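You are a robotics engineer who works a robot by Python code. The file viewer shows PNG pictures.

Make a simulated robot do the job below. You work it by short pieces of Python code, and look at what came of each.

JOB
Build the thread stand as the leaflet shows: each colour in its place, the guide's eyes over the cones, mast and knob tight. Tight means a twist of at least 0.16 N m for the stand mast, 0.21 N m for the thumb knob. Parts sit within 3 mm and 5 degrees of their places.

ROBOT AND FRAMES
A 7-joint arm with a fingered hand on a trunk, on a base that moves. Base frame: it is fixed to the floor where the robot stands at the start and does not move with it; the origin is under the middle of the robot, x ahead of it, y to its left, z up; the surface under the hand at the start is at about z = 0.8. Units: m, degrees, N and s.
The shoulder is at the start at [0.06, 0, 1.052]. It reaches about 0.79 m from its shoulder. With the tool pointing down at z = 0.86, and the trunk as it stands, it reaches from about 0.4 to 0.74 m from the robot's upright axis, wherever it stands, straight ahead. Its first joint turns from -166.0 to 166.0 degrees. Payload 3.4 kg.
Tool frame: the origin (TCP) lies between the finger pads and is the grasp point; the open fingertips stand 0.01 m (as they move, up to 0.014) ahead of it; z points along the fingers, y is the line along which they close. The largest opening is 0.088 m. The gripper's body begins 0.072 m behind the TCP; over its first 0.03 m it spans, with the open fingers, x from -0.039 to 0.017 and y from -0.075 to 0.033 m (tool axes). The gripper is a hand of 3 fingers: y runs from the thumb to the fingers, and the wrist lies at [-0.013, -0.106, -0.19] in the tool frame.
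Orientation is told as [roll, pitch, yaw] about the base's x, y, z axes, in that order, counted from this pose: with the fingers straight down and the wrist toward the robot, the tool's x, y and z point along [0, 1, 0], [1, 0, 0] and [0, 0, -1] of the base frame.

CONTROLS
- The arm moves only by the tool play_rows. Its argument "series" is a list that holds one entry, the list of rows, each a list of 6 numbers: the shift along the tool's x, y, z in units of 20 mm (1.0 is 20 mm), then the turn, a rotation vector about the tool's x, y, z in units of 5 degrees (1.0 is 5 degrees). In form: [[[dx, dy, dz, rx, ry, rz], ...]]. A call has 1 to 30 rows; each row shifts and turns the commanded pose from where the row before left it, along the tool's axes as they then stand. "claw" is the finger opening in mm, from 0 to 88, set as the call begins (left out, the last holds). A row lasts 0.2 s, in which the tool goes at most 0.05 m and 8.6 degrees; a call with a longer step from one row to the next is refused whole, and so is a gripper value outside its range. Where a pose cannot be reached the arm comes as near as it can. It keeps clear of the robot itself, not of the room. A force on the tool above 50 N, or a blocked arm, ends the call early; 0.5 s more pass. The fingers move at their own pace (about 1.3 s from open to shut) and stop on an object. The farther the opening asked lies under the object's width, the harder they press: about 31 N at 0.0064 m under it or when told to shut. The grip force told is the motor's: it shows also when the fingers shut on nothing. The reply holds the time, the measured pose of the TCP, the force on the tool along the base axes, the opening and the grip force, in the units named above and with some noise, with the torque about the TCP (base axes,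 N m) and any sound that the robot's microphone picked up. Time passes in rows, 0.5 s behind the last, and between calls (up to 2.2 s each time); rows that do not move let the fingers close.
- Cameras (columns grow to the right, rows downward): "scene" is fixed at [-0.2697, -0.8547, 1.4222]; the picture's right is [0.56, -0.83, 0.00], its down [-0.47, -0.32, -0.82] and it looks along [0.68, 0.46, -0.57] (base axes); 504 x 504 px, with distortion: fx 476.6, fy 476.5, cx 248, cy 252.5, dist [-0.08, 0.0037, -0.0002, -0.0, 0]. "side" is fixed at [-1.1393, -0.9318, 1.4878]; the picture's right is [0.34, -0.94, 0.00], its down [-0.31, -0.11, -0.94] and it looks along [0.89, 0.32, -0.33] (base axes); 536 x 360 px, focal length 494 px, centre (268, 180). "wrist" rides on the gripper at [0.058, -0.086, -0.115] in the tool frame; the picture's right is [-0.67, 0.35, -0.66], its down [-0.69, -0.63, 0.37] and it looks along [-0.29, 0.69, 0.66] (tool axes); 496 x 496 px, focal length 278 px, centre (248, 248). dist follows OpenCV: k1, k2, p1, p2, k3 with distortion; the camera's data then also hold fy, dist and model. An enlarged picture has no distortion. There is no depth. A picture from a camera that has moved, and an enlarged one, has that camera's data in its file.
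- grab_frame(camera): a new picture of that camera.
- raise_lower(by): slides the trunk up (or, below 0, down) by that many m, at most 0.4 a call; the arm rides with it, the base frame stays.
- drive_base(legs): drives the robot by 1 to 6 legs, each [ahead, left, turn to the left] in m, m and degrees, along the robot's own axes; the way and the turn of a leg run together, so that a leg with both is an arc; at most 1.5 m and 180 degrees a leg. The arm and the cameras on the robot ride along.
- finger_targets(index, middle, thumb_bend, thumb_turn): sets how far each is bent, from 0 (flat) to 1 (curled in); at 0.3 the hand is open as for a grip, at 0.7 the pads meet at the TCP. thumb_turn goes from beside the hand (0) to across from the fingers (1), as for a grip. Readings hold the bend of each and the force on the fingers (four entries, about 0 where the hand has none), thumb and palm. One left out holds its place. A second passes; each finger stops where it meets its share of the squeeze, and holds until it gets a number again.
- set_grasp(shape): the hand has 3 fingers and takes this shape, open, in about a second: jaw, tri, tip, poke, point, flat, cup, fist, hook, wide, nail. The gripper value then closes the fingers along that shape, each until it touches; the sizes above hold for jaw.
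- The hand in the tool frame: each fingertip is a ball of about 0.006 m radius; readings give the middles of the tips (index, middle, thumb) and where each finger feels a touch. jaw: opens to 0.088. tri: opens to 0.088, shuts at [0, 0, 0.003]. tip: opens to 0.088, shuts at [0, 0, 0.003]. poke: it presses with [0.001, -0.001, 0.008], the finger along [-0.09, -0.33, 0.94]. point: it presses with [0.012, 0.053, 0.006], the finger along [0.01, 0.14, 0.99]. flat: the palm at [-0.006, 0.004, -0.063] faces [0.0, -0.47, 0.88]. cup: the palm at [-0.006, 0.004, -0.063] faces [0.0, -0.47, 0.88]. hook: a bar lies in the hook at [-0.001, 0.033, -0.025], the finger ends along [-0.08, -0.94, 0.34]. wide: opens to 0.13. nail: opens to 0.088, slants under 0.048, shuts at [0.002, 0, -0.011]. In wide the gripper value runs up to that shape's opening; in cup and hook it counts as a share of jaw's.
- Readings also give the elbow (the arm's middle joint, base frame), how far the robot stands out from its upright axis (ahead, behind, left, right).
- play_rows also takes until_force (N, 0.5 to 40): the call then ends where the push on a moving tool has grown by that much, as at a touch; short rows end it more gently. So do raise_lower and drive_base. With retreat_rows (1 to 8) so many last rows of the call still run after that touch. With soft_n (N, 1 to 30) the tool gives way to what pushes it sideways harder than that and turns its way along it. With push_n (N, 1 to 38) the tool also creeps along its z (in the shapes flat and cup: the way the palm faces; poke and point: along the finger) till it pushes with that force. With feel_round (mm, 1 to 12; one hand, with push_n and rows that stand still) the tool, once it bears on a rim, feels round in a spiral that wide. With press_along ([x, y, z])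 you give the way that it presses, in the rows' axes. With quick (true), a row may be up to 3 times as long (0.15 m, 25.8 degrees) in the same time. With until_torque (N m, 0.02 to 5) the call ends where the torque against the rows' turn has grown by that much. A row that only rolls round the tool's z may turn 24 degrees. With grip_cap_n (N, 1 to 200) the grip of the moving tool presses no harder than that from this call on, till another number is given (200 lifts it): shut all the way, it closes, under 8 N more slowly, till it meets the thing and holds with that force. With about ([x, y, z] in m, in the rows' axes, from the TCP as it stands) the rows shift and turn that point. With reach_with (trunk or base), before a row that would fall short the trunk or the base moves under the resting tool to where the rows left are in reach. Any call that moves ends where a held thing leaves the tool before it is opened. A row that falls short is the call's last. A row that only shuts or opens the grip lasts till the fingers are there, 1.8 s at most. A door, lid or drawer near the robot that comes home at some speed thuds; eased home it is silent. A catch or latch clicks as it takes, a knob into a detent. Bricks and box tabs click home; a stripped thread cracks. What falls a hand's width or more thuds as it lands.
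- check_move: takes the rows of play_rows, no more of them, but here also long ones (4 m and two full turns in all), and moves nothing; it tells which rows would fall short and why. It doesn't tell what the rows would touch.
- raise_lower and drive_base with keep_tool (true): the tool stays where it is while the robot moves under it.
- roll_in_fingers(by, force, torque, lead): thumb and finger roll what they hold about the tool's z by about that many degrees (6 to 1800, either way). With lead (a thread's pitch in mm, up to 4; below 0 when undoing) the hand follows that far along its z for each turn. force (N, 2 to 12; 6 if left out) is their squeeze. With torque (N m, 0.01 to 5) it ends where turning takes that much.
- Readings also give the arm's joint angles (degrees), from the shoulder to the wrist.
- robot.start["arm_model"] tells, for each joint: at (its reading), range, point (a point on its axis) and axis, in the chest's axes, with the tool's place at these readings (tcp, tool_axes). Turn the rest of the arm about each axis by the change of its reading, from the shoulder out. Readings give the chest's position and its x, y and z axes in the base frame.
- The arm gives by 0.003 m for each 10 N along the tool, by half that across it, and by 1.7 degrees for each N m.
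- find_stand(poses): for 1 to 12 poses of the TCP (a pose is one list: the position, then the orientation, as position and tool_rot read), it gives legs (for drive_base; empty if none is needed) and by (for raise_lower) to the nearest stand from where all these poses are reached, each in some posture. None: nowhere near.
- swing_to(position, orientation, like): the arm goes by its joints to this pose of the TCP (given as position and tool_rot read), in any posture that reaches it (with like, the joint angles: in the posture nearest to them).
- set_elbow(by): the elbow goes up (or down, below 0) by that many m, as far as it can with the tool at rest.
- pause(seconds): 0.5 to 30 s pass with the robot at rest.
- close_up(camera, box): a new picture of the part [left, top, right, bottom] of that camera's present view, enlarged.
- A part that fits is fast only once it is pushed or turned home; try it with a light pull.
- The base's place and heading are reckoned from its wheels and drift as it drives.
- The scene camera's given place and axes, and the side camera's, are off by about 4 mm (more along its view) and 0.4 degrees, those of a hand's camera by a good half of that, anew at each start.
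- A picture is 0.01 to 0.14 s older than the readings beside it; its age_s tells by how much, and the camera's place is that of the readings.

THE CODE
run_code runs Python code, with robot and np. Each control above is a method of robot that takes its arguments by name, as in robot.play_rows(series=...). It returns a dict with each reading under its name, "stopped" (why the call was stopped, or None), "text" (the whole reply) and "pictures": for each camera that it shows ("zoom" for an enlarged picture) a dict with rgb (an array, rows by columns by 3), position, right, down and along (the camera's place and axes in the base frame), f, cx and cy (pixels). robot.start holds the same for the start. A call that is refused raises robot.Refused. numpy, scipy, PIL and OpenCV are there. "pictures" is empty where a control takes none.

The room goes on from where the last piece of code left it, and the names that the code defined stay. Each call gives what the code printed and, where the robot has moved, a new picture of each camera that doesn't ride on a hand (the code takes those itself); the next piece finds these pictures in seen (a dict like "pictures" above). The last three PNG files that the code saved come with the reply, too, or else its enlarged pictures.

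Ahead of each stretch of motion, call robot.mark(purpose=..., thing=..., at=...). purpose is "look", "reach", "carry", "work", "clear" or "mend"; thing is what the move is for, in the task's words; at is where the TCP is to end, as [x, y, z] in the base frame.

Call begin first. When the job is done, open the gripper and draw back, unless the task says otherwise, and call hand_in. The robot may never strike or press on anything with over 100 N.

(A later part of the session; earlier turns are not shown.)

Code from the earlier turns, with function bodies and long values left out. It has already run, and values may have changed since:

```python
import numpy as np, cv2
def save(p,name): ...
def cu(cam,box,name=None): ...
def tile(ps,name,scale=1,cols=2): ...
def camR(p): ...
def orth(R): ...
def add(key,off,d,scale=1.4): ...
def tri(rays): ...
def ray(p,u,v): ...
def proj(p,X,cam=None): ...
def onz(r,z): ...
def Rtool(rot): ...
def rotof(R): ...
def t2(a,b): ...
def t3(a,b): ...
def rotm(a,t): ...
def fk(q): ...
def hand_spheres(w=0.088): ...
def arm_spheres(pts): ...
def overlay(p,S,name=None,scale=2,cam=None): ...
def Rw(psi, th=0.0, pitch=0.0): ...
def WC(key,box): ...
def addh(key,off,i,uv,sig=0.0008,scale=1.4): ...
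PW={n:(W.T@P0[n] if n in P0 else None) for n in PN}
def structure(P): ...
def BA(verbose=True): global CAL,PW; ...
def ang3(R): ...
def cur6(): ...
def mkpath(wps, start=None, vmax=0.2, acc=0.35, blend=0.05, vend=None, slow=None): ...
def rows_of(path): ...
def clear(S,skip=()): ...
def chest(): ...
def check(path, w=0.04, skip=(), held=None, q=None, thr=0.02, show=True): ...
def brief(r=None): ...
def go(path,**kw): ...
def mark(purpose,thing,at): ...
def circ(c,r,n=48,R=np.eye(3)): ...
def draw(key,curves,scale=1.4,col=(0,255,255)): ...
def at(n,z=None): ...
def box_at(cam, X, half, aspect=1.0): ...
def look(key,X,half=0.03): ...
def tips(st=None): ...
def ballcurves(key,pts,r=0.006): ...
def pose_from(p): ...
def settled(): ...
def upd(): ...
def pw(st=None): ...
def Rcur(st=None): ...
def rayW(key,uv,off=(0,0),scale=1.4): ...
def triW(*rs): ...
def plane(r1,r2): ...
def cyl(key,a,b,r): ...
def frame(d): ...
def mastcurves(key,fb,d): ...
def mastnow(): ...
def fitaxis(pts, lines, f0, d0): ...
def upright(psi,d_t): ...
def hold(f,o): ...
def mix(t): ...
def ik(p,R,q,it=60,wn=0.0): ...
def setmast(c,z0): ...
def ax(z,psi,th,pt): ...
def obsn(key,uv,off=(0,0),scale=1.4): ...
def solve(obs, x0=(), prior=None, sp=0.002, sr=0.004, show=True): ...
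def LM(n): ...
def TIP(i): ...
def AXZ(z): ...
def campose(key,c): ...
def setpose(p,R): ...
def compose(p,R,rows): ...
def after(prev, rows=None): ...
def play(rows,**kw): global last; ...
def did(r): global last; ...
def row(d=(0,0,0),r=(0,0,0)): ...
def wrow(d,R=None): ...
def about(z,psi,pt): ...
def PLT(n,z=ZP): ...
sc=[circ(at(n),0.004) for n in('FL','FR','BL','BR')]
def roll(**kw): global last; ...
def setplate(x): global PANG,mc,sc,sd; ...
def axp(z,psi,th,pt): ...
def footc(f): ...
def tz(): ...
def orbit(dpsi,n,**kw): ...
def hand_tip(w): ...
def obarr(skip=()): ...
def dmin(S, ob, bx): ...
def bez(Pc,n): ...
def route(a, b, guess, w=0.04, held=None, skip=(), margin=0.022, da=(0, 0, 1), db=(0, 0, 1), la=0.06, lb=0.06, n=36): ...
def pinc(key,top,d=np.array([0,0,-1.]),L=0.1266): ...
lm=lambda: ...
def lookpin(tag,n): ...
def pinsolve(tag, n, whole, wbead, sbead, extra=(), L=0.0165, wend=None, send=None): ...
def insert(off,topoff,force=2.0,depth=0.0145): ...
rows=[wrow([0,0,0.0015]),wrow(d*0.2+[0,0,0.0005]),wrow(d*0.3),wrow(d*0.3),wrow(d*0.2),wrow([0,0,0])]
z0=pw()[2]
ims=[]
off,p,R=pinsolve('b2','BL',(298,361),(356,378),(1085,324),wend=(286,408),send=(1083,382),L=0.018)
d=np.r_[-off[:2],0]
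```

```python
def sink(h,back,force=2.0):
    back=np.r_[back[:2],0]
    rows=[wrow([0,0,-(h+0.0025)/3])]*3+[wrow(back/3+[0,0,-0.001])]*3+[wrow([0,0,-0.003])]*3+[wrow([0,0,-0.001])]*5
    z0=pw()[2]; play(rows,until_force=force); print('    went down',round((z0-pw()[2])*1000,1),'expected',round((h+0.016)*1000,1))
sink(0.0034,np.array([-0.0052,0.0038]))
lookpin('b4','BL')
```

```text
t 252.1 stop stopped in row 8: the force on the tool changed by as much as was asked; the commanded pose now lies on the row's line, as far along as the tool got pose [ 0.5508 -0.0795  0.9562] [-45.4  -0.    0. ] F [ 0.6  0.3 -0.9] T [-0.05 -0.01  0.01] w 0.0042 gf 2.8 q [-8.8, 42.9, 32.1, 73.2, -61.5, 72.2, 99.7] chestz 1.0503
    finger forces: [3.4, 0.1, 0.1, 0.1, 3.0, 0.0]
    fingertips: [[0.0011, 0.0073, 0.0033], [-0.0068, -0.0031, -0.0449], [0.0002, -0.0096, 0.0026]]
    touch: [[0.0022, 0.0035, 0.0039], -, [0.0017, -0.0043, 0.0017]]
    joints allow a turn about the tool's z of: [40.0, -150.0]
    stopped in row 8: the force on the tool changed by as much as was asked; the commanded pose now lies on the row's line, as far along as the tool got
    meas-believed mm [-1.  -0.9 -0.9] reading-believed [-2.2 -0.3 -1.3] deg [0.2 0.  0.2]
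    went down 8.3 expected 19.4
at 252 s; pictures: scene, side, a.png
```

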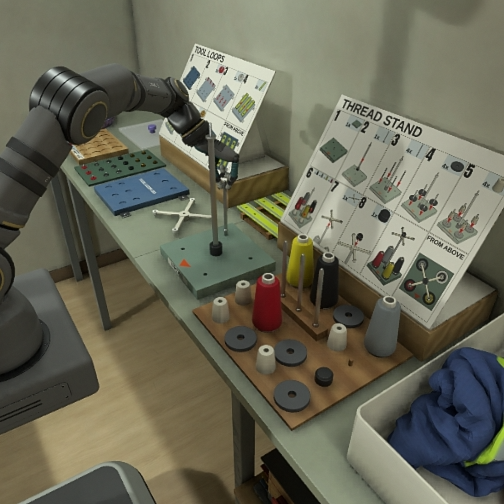

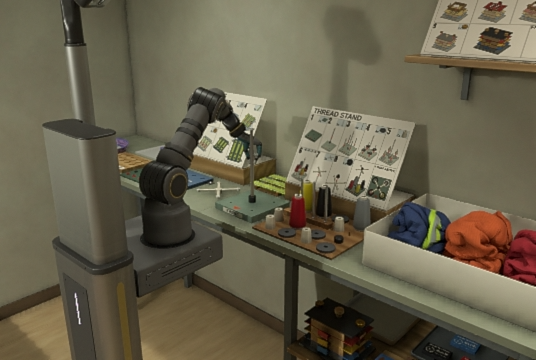

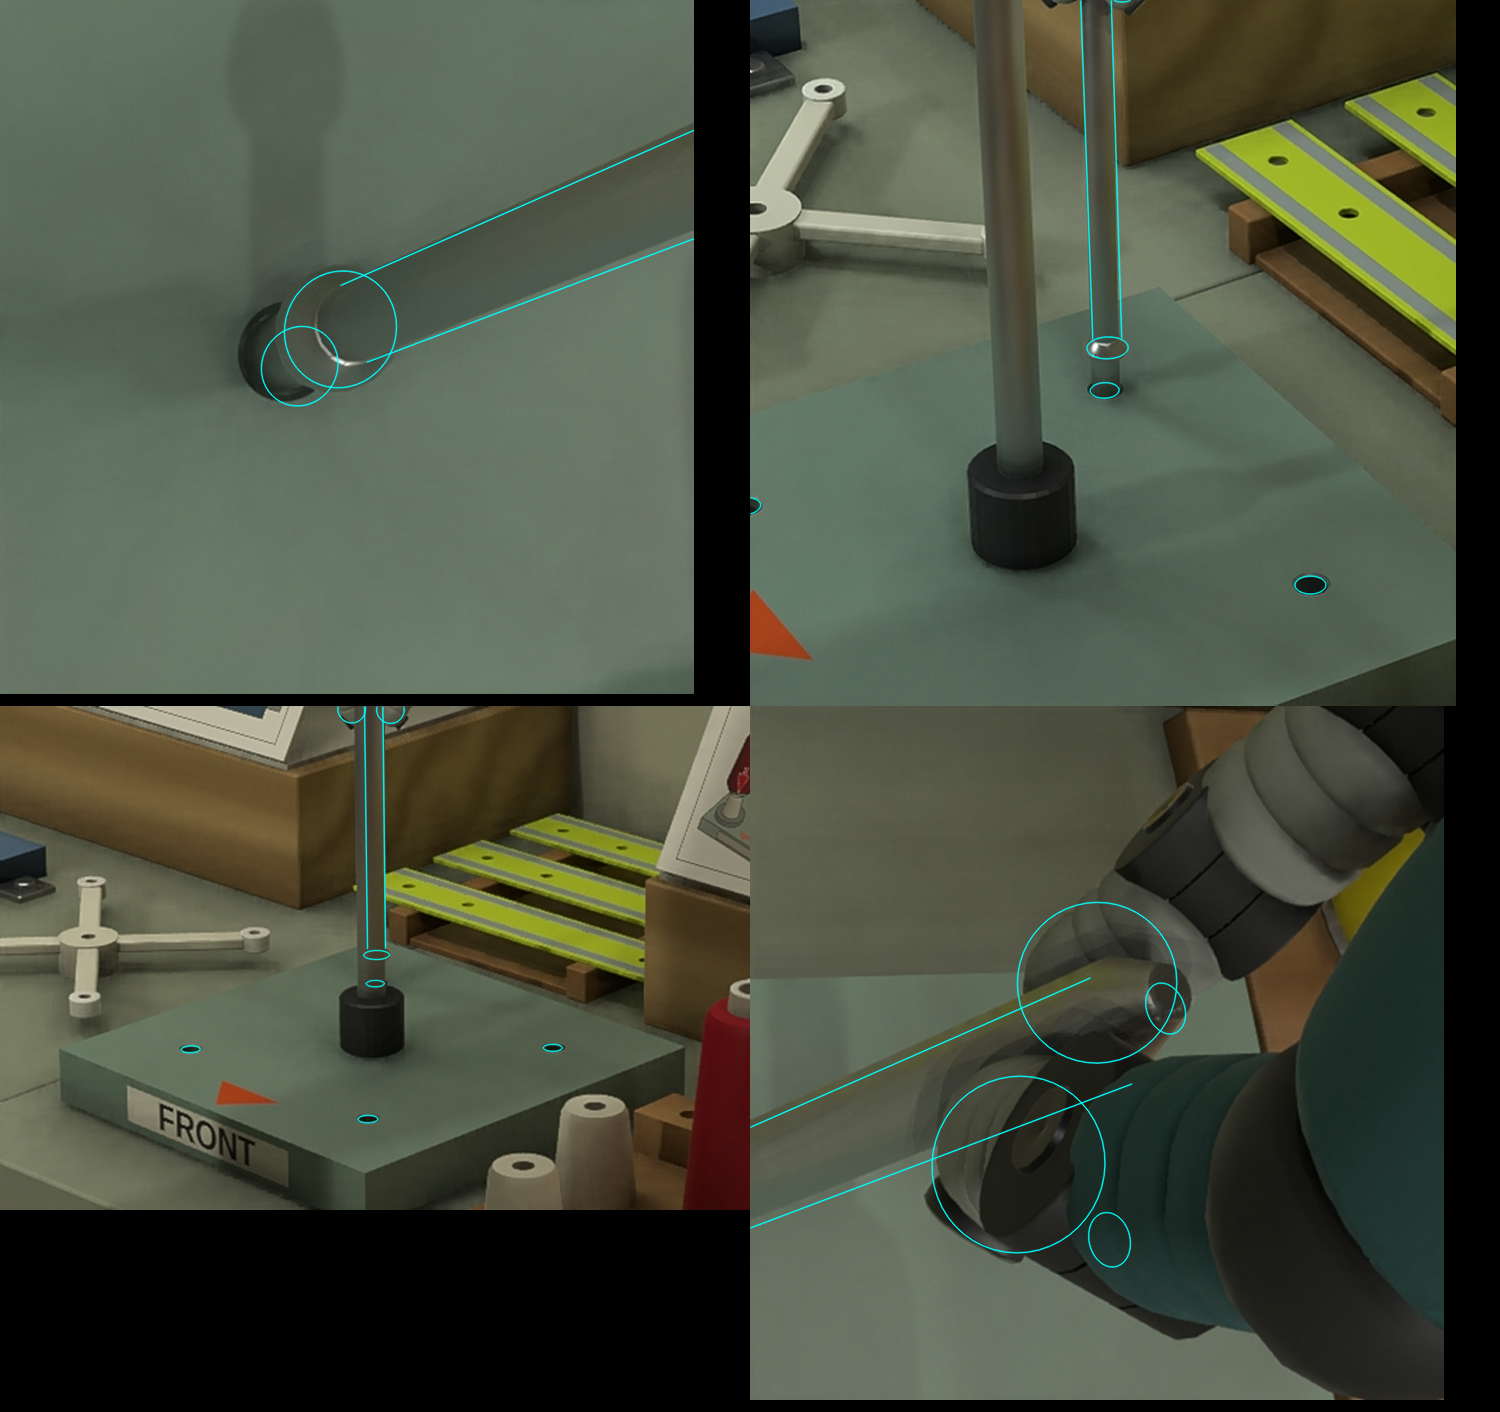

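```python
mark('work','spool pin',pw()-[0,0,0.011])
z0=pw()[2]; play([wrow([0,0,-0.002])]*5+[wrow([0,0,-0.001])]*3,until_force=4.5); print(z0-pw()[2])
lookpin('b5','BL')
```

```text
t 253.8 stop stopped in row 7: the held thing left the tool; the commanded pose is now the measured one pose [ 0.5491 -0.0796  0.9477] [-45.3  -0.1   0. ] F [-0.7 -0.5  0.2] T [-0.04  0.01 -0.01] w 0.0003 gf 3.9 q [-9.0, 43.4, 31.6, 73.8, -61.8, 71.2, 100.6] chestz 1.0503
    finger forces: [0.0, 0.0, 0.1, 0.0, 0.1, 0.0]
    fingertips: [[0.0019, 0.0033, 0.0029], [-0.0076, -0.0031, -0.0398], [-0.0004, -0.0065, 0.003]]
    joints allow a turn about the tool's z of: [40.0, -150.0]
    stopped in row 7: the held thing left the tool; the commanded pose is now the measured one
    meas-believed mm [-1.  -0.9 -0.9] reading-believed [ 0.1 -1.5 -0.5] deg [0.2 0.  0.2]
0.00850220866966278
at 254 s; pictures: scene, side, a.png
```

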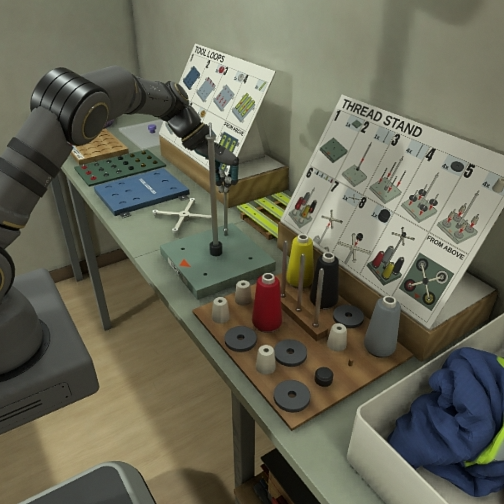

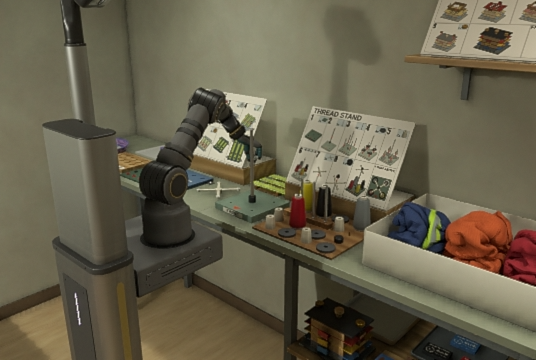

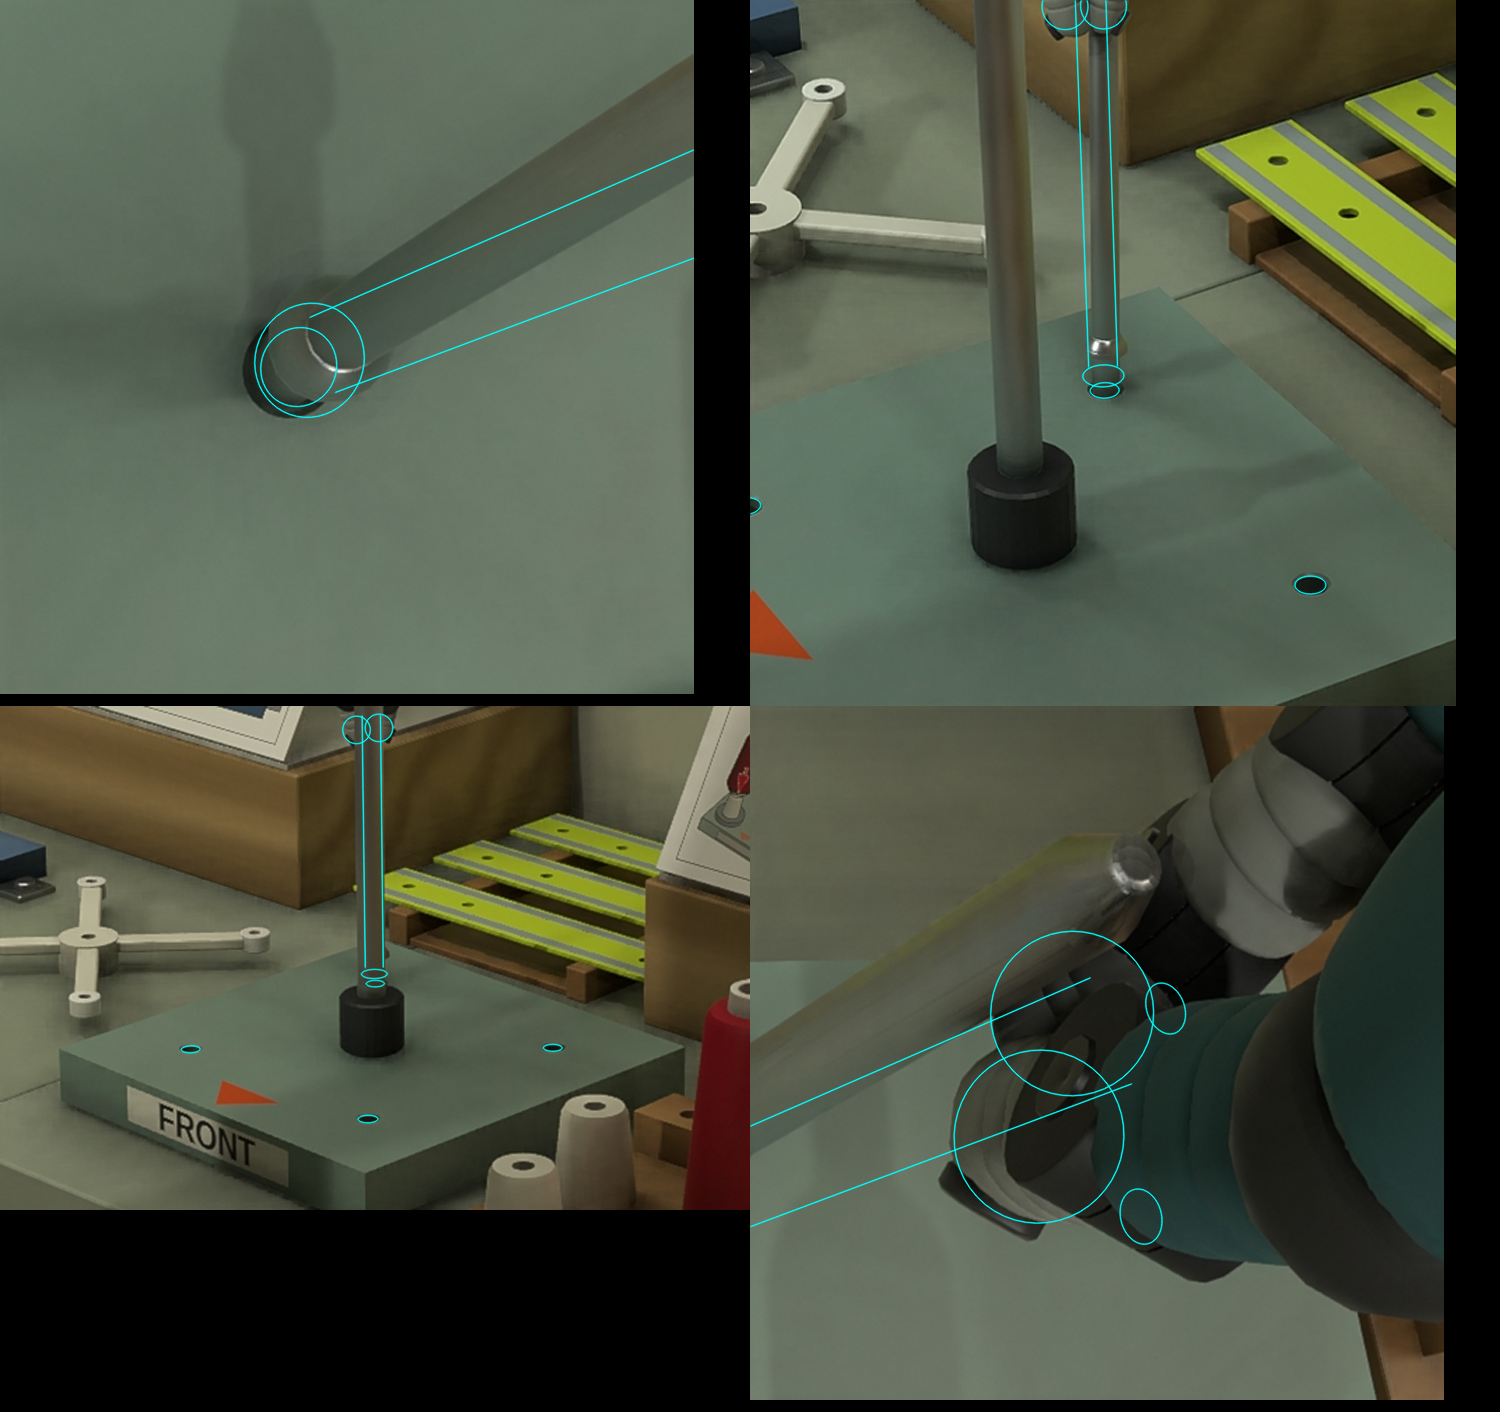

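```python
look('s_c1',pw()+[0,0,0.012],0.03); look('d_c1',pw()+[0,0,0.012],0.03); look('w_c1',pw()+[0,0,0.04],0.09)
tile([draw(k,ballcurves(k,tips())+pinc(k,np.r_[PW['BL'][:2],0.965])) for k in('s_c1','d_c1','w_c1','w_b5t')],'a.png')
```

```text
at 256 s; pictures: a.png
```

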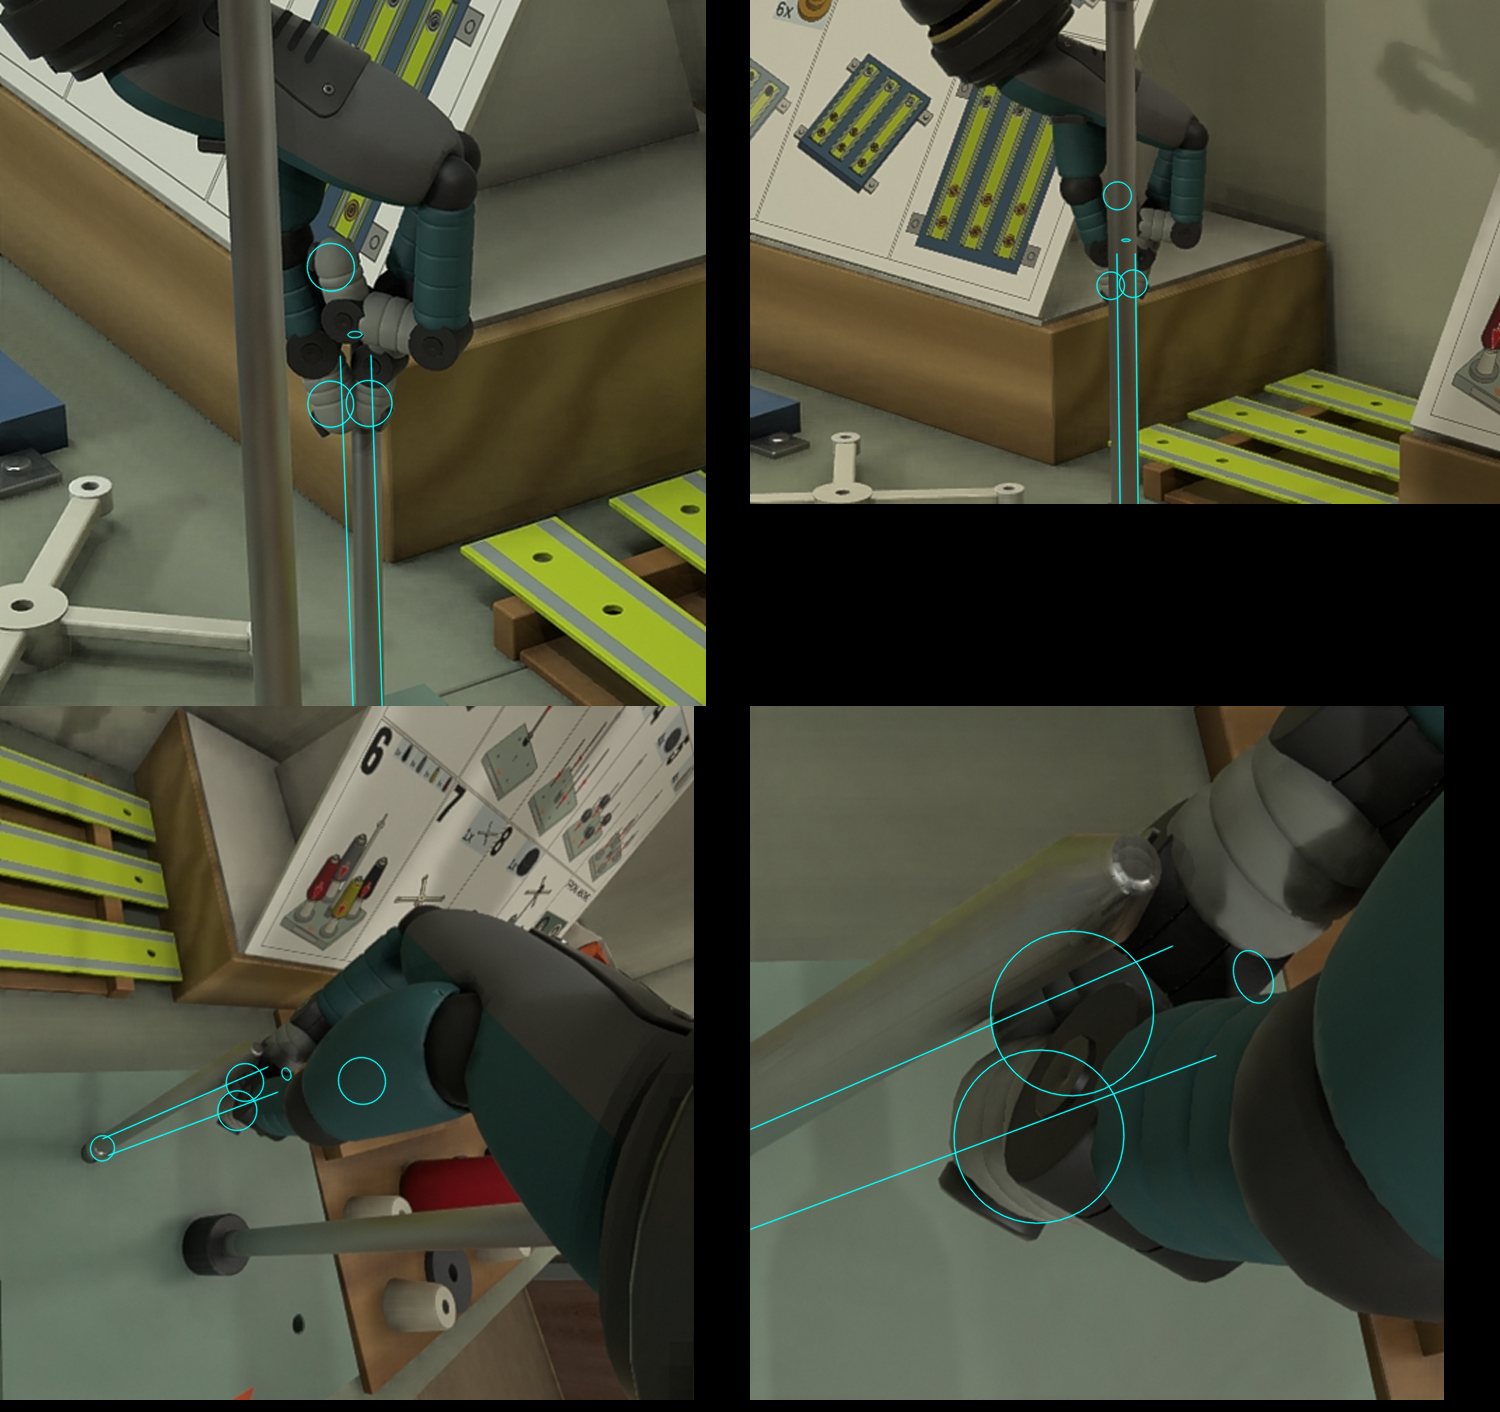

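```python
top=onz(rayW('w_c1',(259,1051),(0,706)),0.9648); print(top-PW['BL'],Rcur().T@(top-pw()),onz(rayW('w_b5t',(1136,866),(750,706)),0.9648)-PW['BL'])
PALM=np.array([0.005,0.002,-0.064]); PP=-18
def palmpose(X,psi,back=0.0): return [*(np.array(X)+[0,0,back]-Rw(psi,0,PP)@PALM),psi,0,PP]
c0=cur6(); pin_t=Rcur().T@(top-pw())
w0=[*(top-Rw(-45,0,-8)@np.array([0.009,0.001,-0.028])),-45,0,-8]
w1=palmpose(top,-45,0.008)
path=mkpath([w0,w1],vmax=0.1,acc=0.15,blend=0.03)
print(np.round([Rw(*x[3:]).T@(top-x[:3]) for x in path],4))
check(path,0.066,thr=0.03); check(mkpath([palmpose(np.r_[PW['BL'][:2],0.95],-45)],start=path[-1]),0.066,thr=0.03); print(robot.check_move(series=[rows_of(path)])['text'])
```

```text
[0.0073 0.0085 0.1391] [ 0.0119 -0.0005 -0.0171] [0.008  0.0081 0.1391]
[[ 0.0119 -0.0005 -0.0171]
 [ 0.0117 -0.0005 -0.0178]
 [ 0.0112 -0.0004 -0.0198]
 [ 0.0103 -0.0003 -0.0233]
 [ 0.0091 -0.0004 -0.0292]
 [ 0.0078 -0.0007 -0.0367]
 [ 0.0066 -0.0011 -0.045 ]
 [ 0.0057 -0.0009 -0.0513]
 [ 0.0052 -0.0006 -0.0551]
 [ 0.005  -0.0005 -0.0564]]
rows 9 ikerr 0.0 qend [-30  47   6  77 -68  65 115] margin 43.0 {}
rows 3 ikerr 0.0 qend [-24  48  14  81 -76  67 121] margin 44.0 {}
every row is in reach
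fingertips at the last pose, as now bent (base frame): [[0.49, -0.304, 0.909], [0.475, -0.288, 0.95], [0.485, -0.297, 0.907]]
at 257 s; pictures: scene, side
```

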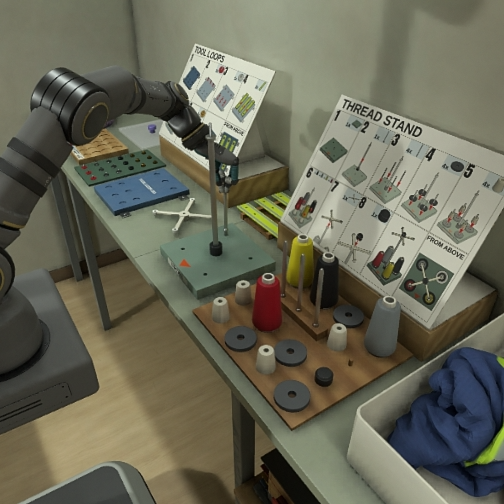

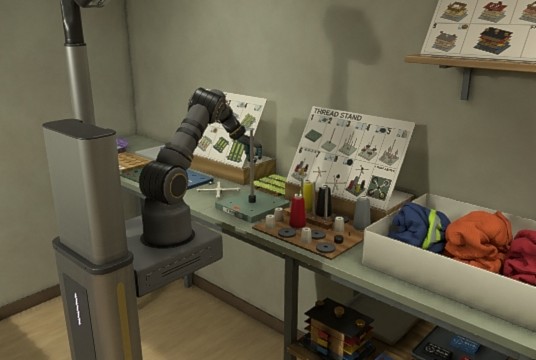

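```python
PALM=np.array([0.007,0.002,-0.064])
w0=[*(top-Rw(-45,0,-8)@np.array([0.010,0.001,-0.028])),-45,0,-8]; w1=palmpose(top,-45,0.008)
mark('work','spool pin',palmpose(np.r_[PW['BL'][:2],0.954],-45))
go(mkpath([w0,w1],vmax=0.1,acc=0.15,blend=0.03),claw=66)
def lookpress(tag,n,top):
    look('s_'+tag,top-[0,0,0.01],0.03); look('d_'+tag,top-[0,0,0.01],0.03); look('w_'+tag,top-[0,0,0.04],0.06); look('s_'+tag+'b',PW[n]+[0,0,0.012],0.03)
    d=PW[n]-top; d/=np.linalg.norm(d)
    tile([draw(k,sc+ballcurves(k,tips())+pinc(k,top,d)+ballcurves(k,[pw()+Rcur()@PALM],0.001)) for k in('s_'+tag,'d_'+tag,'w_'+tag,'s_'+tag+'b')],'a.png')
lookpress('c2','BL',top)
```

```text
t 259.1 stop None pose [ 0.5649 -0.0884  0.9113] [-45.   0. -18.] F [-0.5 -1.   0. ] T [ 0.02 -0.01 -0.01] w 0.0695 gf 0.0 q [-18.9, 48.2, 21.7, 78.3, -78.8, 71.1, 117.6] chestz 1.0503
    finger forces: [0.0, 0.1, 0.0, 0.0, 0.0, 0.0]
    fingertips: [[0.0006, 0.0389, 0.005], [-0.0067, -0.0023, -0.0392], [-0.0002, -0.0387, 0.0036]]
    joints allow a turn about the tool's z of: [50.0, -70.0]
    meas-believed mm [-0.5 -1.5 -0.9] reading-believed [ 0.4 -0.8 -1.1] deg [0.1 0.  0.3]
at 259 s; pictures: scene, side, a.png
```

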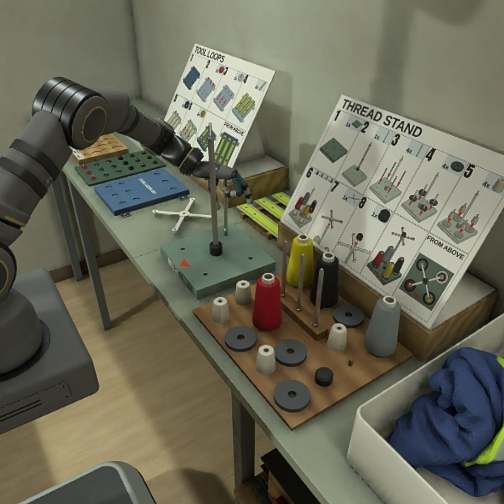

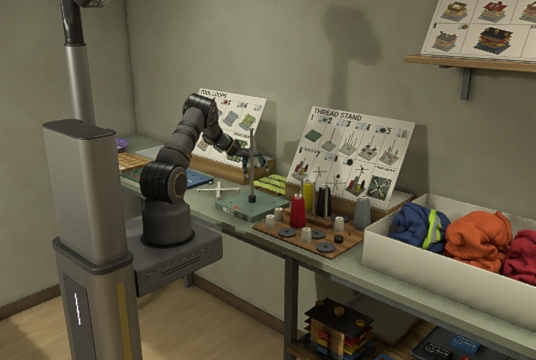

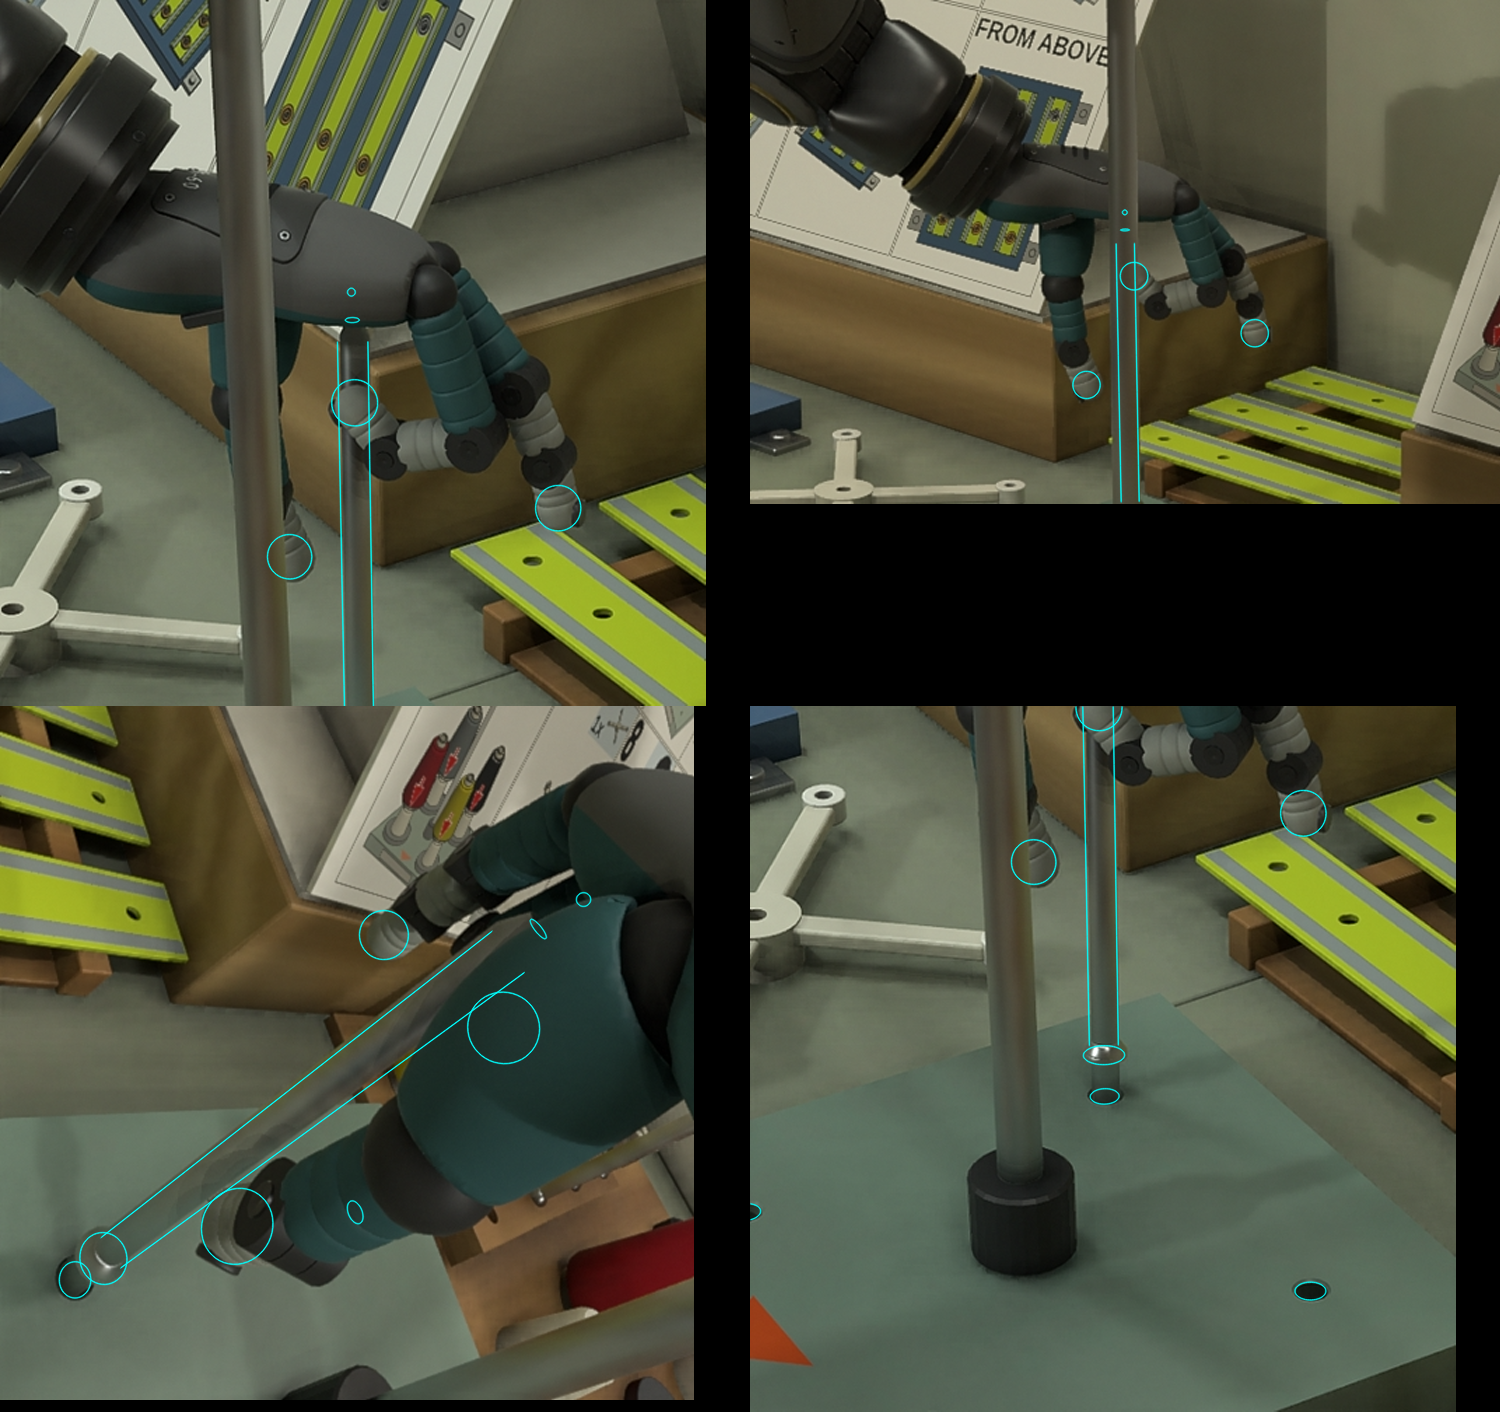

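```python
z0=pw()[2]; play([wrow([0,0,-0.003])]*2+[wrow([0,0,-0.002])]*5,until_force=3.0); print(z0-pw()[2])
lookpress('c3','BL',top)
```

```text
t 261.1 stop stopped in row 7: the force on the tool changed by as much as was asked; the commanded pose now lies on the row's line, as far along as the tool got pose [ 0.5643 -0.0876  0.9005] [-45.1   0.  -18. ] F [-0.2  0.4  1.9] T [0.03 0.01 0.01] w 0.0695 gf 0.1 q [-19.3, 49.4, 21.1, 78.4, -79.2, 70.4, 119.0] chestz 1.051
    finger forces: [0.0, 0.0, 0.0, 0.1, 0.0, 1.4]
    fingertips: [[0.0006, 0.0389, 0.005], [-0.0067, -0.0023, -0.0392], [-0.0002, -0.0387, 0.0036]]
    joints allow a turn about the tool's z of: [40.0, -70.0]
    stopped in row 7: the force on the tool changed by as much as was asked; the commanded pose now lies on the row's line, as far along as the tool got
    meas-believed mm [-0.5 -1.5 -0.9] reading-believed [ 0.5 -1.3 -1.6] deg [0.1 0.  0.3]
0.010772277876223701
at 261 s; pictures: scene, side, a.png
```

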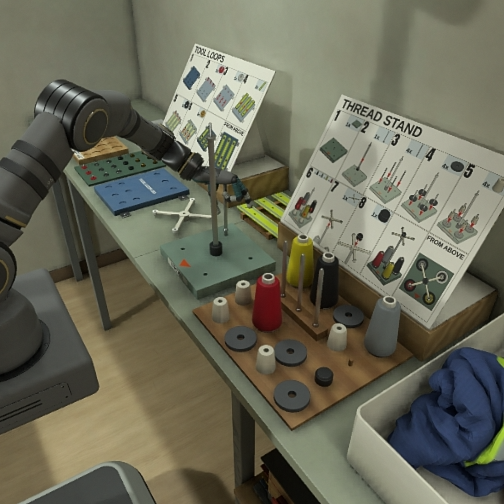

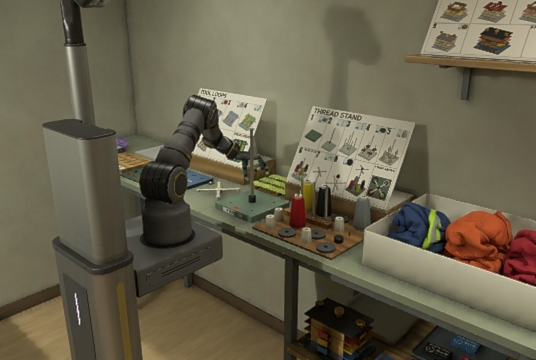

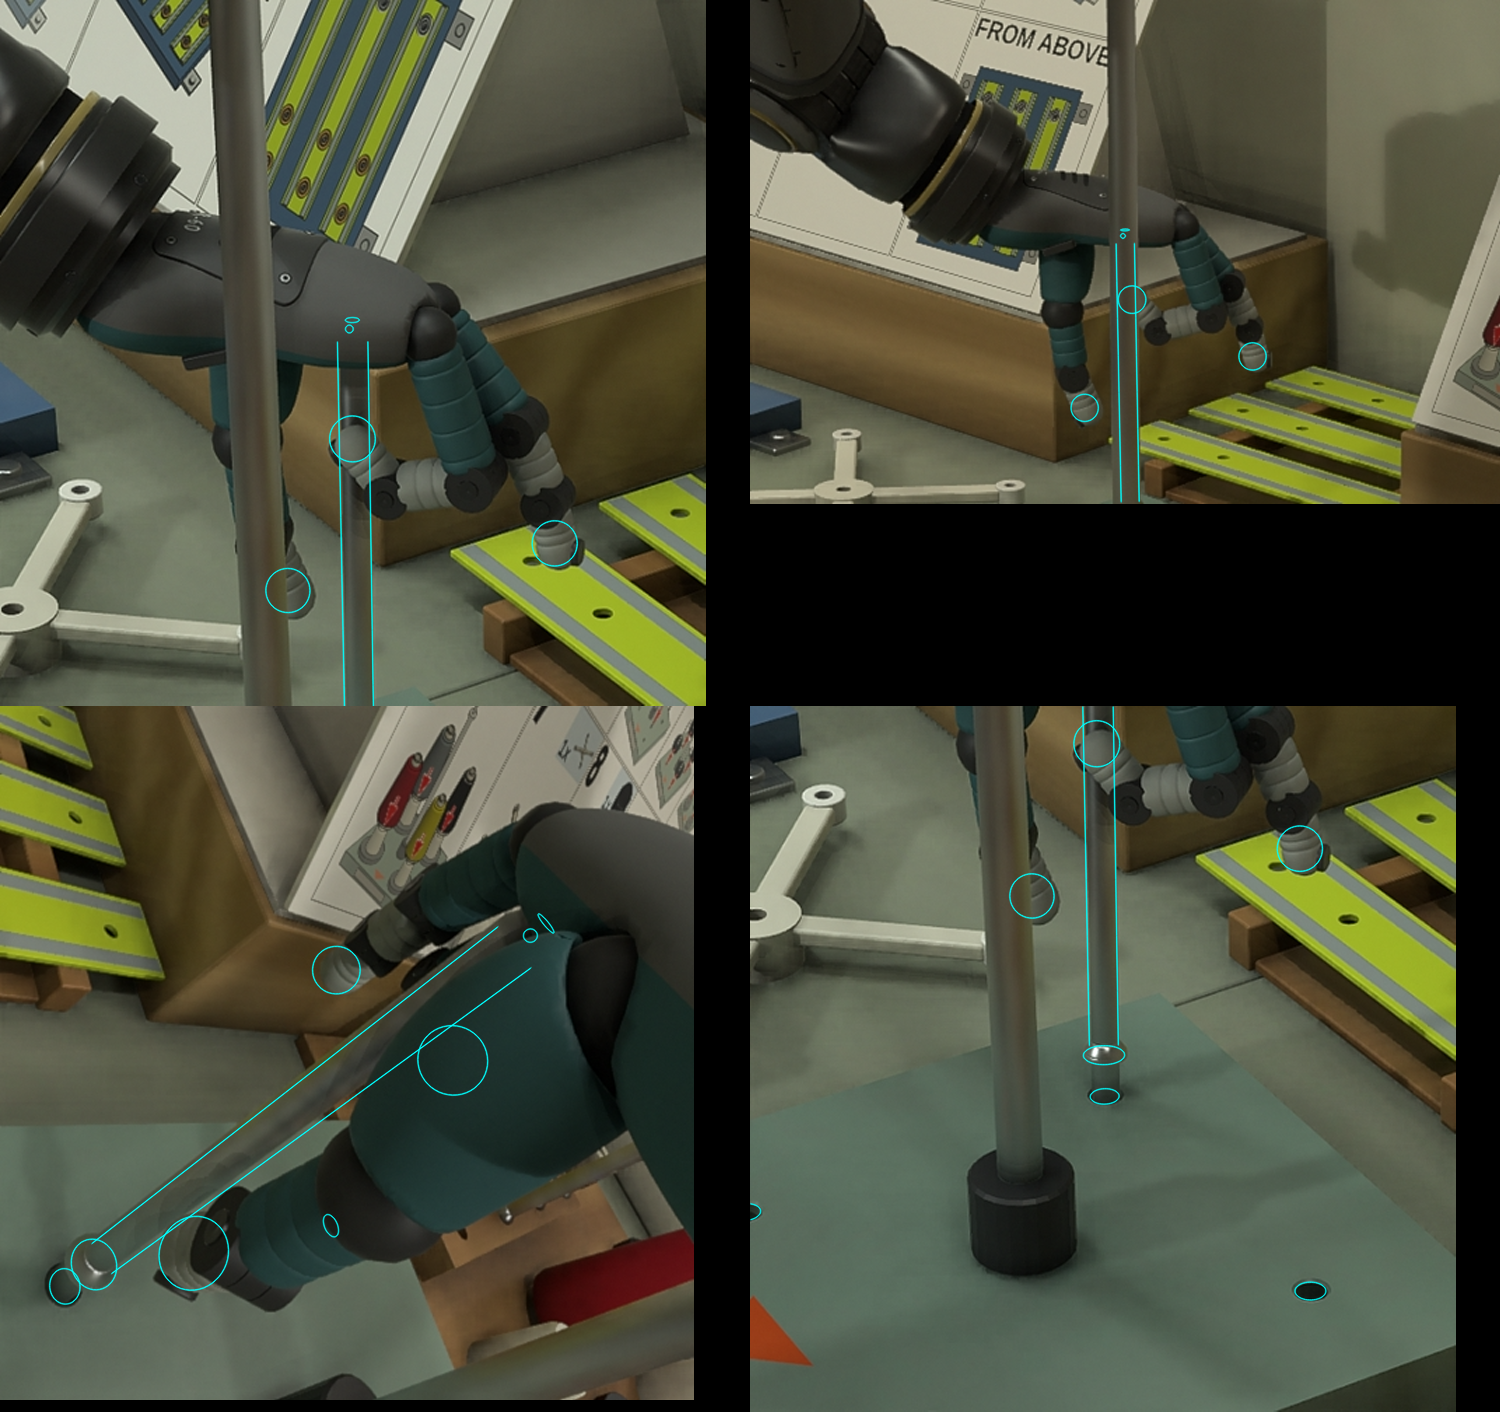

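```python
d=np.array([-0.0073,-0.0085,-0.0008])
play([wrow(d*a+[0,0,z]) for a,z in((.15,-0.0005),(.35,0),(.35,0),(.15,0))])
top=np.r_[PW['BL'][:2],0.9648]
lookpress('c4','BL',top)
```

```text
t 262.4 stop None pose [ 0.557  -0.0961  0.8992] [-45.1   0.  -18. ] F [-0.1  0.4  4.1] T [0.06 0.01 0.  ] w 0.0695 gf 0.0 q [-18.5, 47.3, 20.8, 82.3, -79.5, 69.3, 120.6] chestz 1.0511
    finger forces: [0.1, 0.0, 0.0, 0.1, 0.0, 3.3]
    fingertips: [[0.0006, 0.0389, 0.005], [-0.0067, -0.0023, -0.0392], [-0.0002, -0.0387, 0.0036]]
    joints allow a turn about the tool's z of: [50.0, -70.0]
    meas-believed mm [-0.1 -1.5  0. ] reading-believed [ 1.  -1.8 -0.9] deg [0.2 0.1 0.3]
at 262 s; pictures: scene, side, a.png
```

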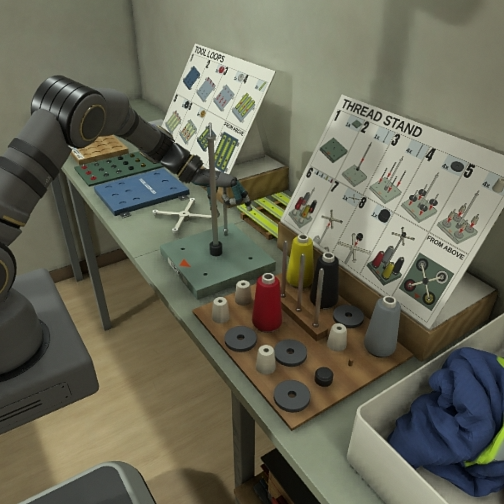

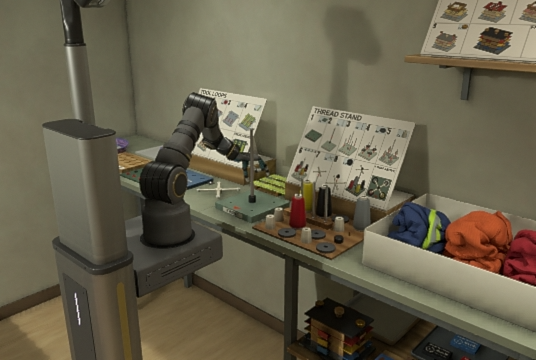

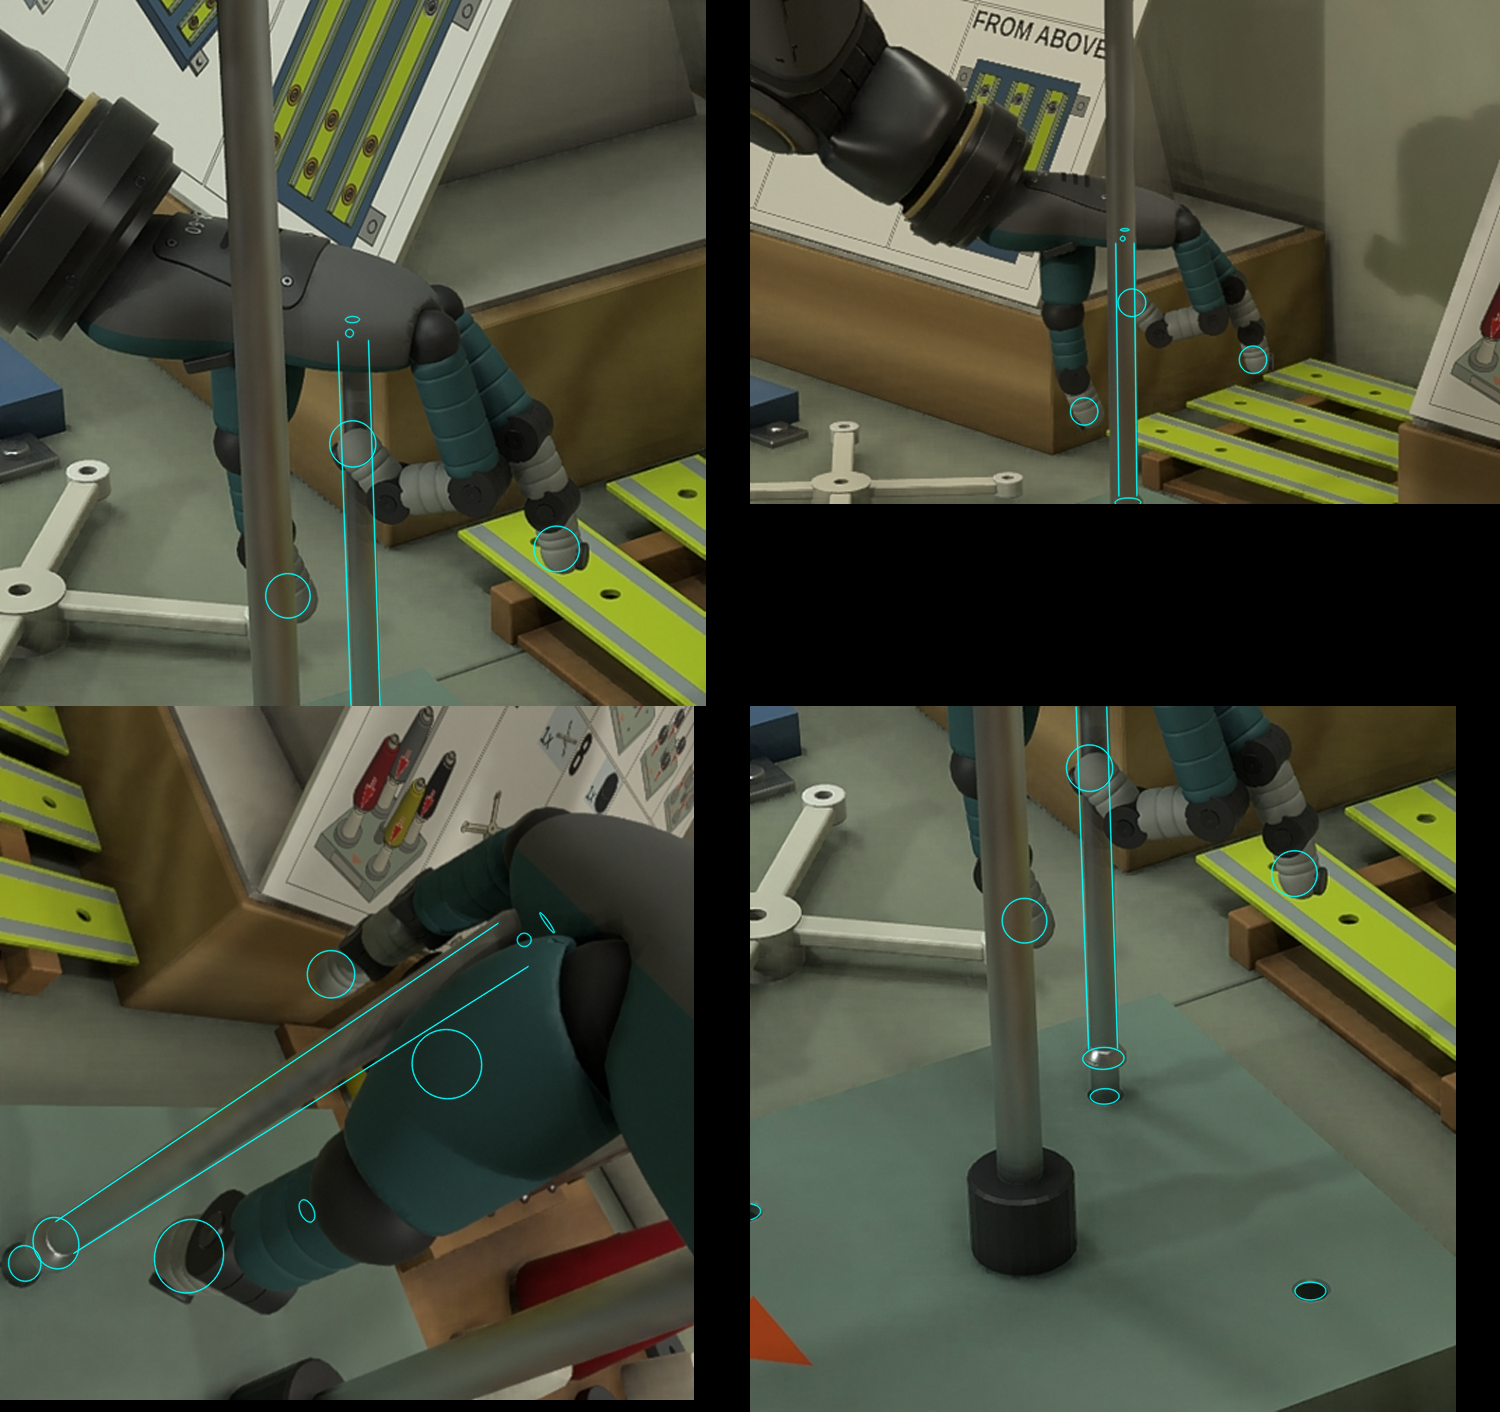

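```python
z0=pw()[2]; play([wrow([0,0,-0.002])]*9,until_force=20.0); print(z0-pw()[2])
top=np.r_[PW['BL'][:2],0.9545]
lookpress('c5','BL',top)
```

```text
t 264.6 stop None pose [ 0.557  -0.0961  0.8812] [-45.1   0.  -18. ] F [-0.4 -0.7 11.6] T [0.22 0.09 0.  ] w 0.0695 gf 0.1 q [-18.9, 48.8, 20.1, 82.3, -80.2, 68.5, 122.3] chestz 1.0503
    finger forces: [0.1, 0.0, 0.0, 0.1, 0.0, 11.4]
    fingertips: [[0.0006, 0.0389, 0.005], [-0.0067, -0.0023, -0.0392], [-0.0002, -0.0387, 0.0036]]
    joints allow a turn about the tool's z of: [50.0, -70.0]
    heard: snap
    meas-believed mm [-0.5 -1.6  4.1] reading-believed [ 0.1 -0.9  3.9] deg [0.1 0.3 0.6]
0.018000000000000016
at 265 s; pictures: scene, side, a.png
```

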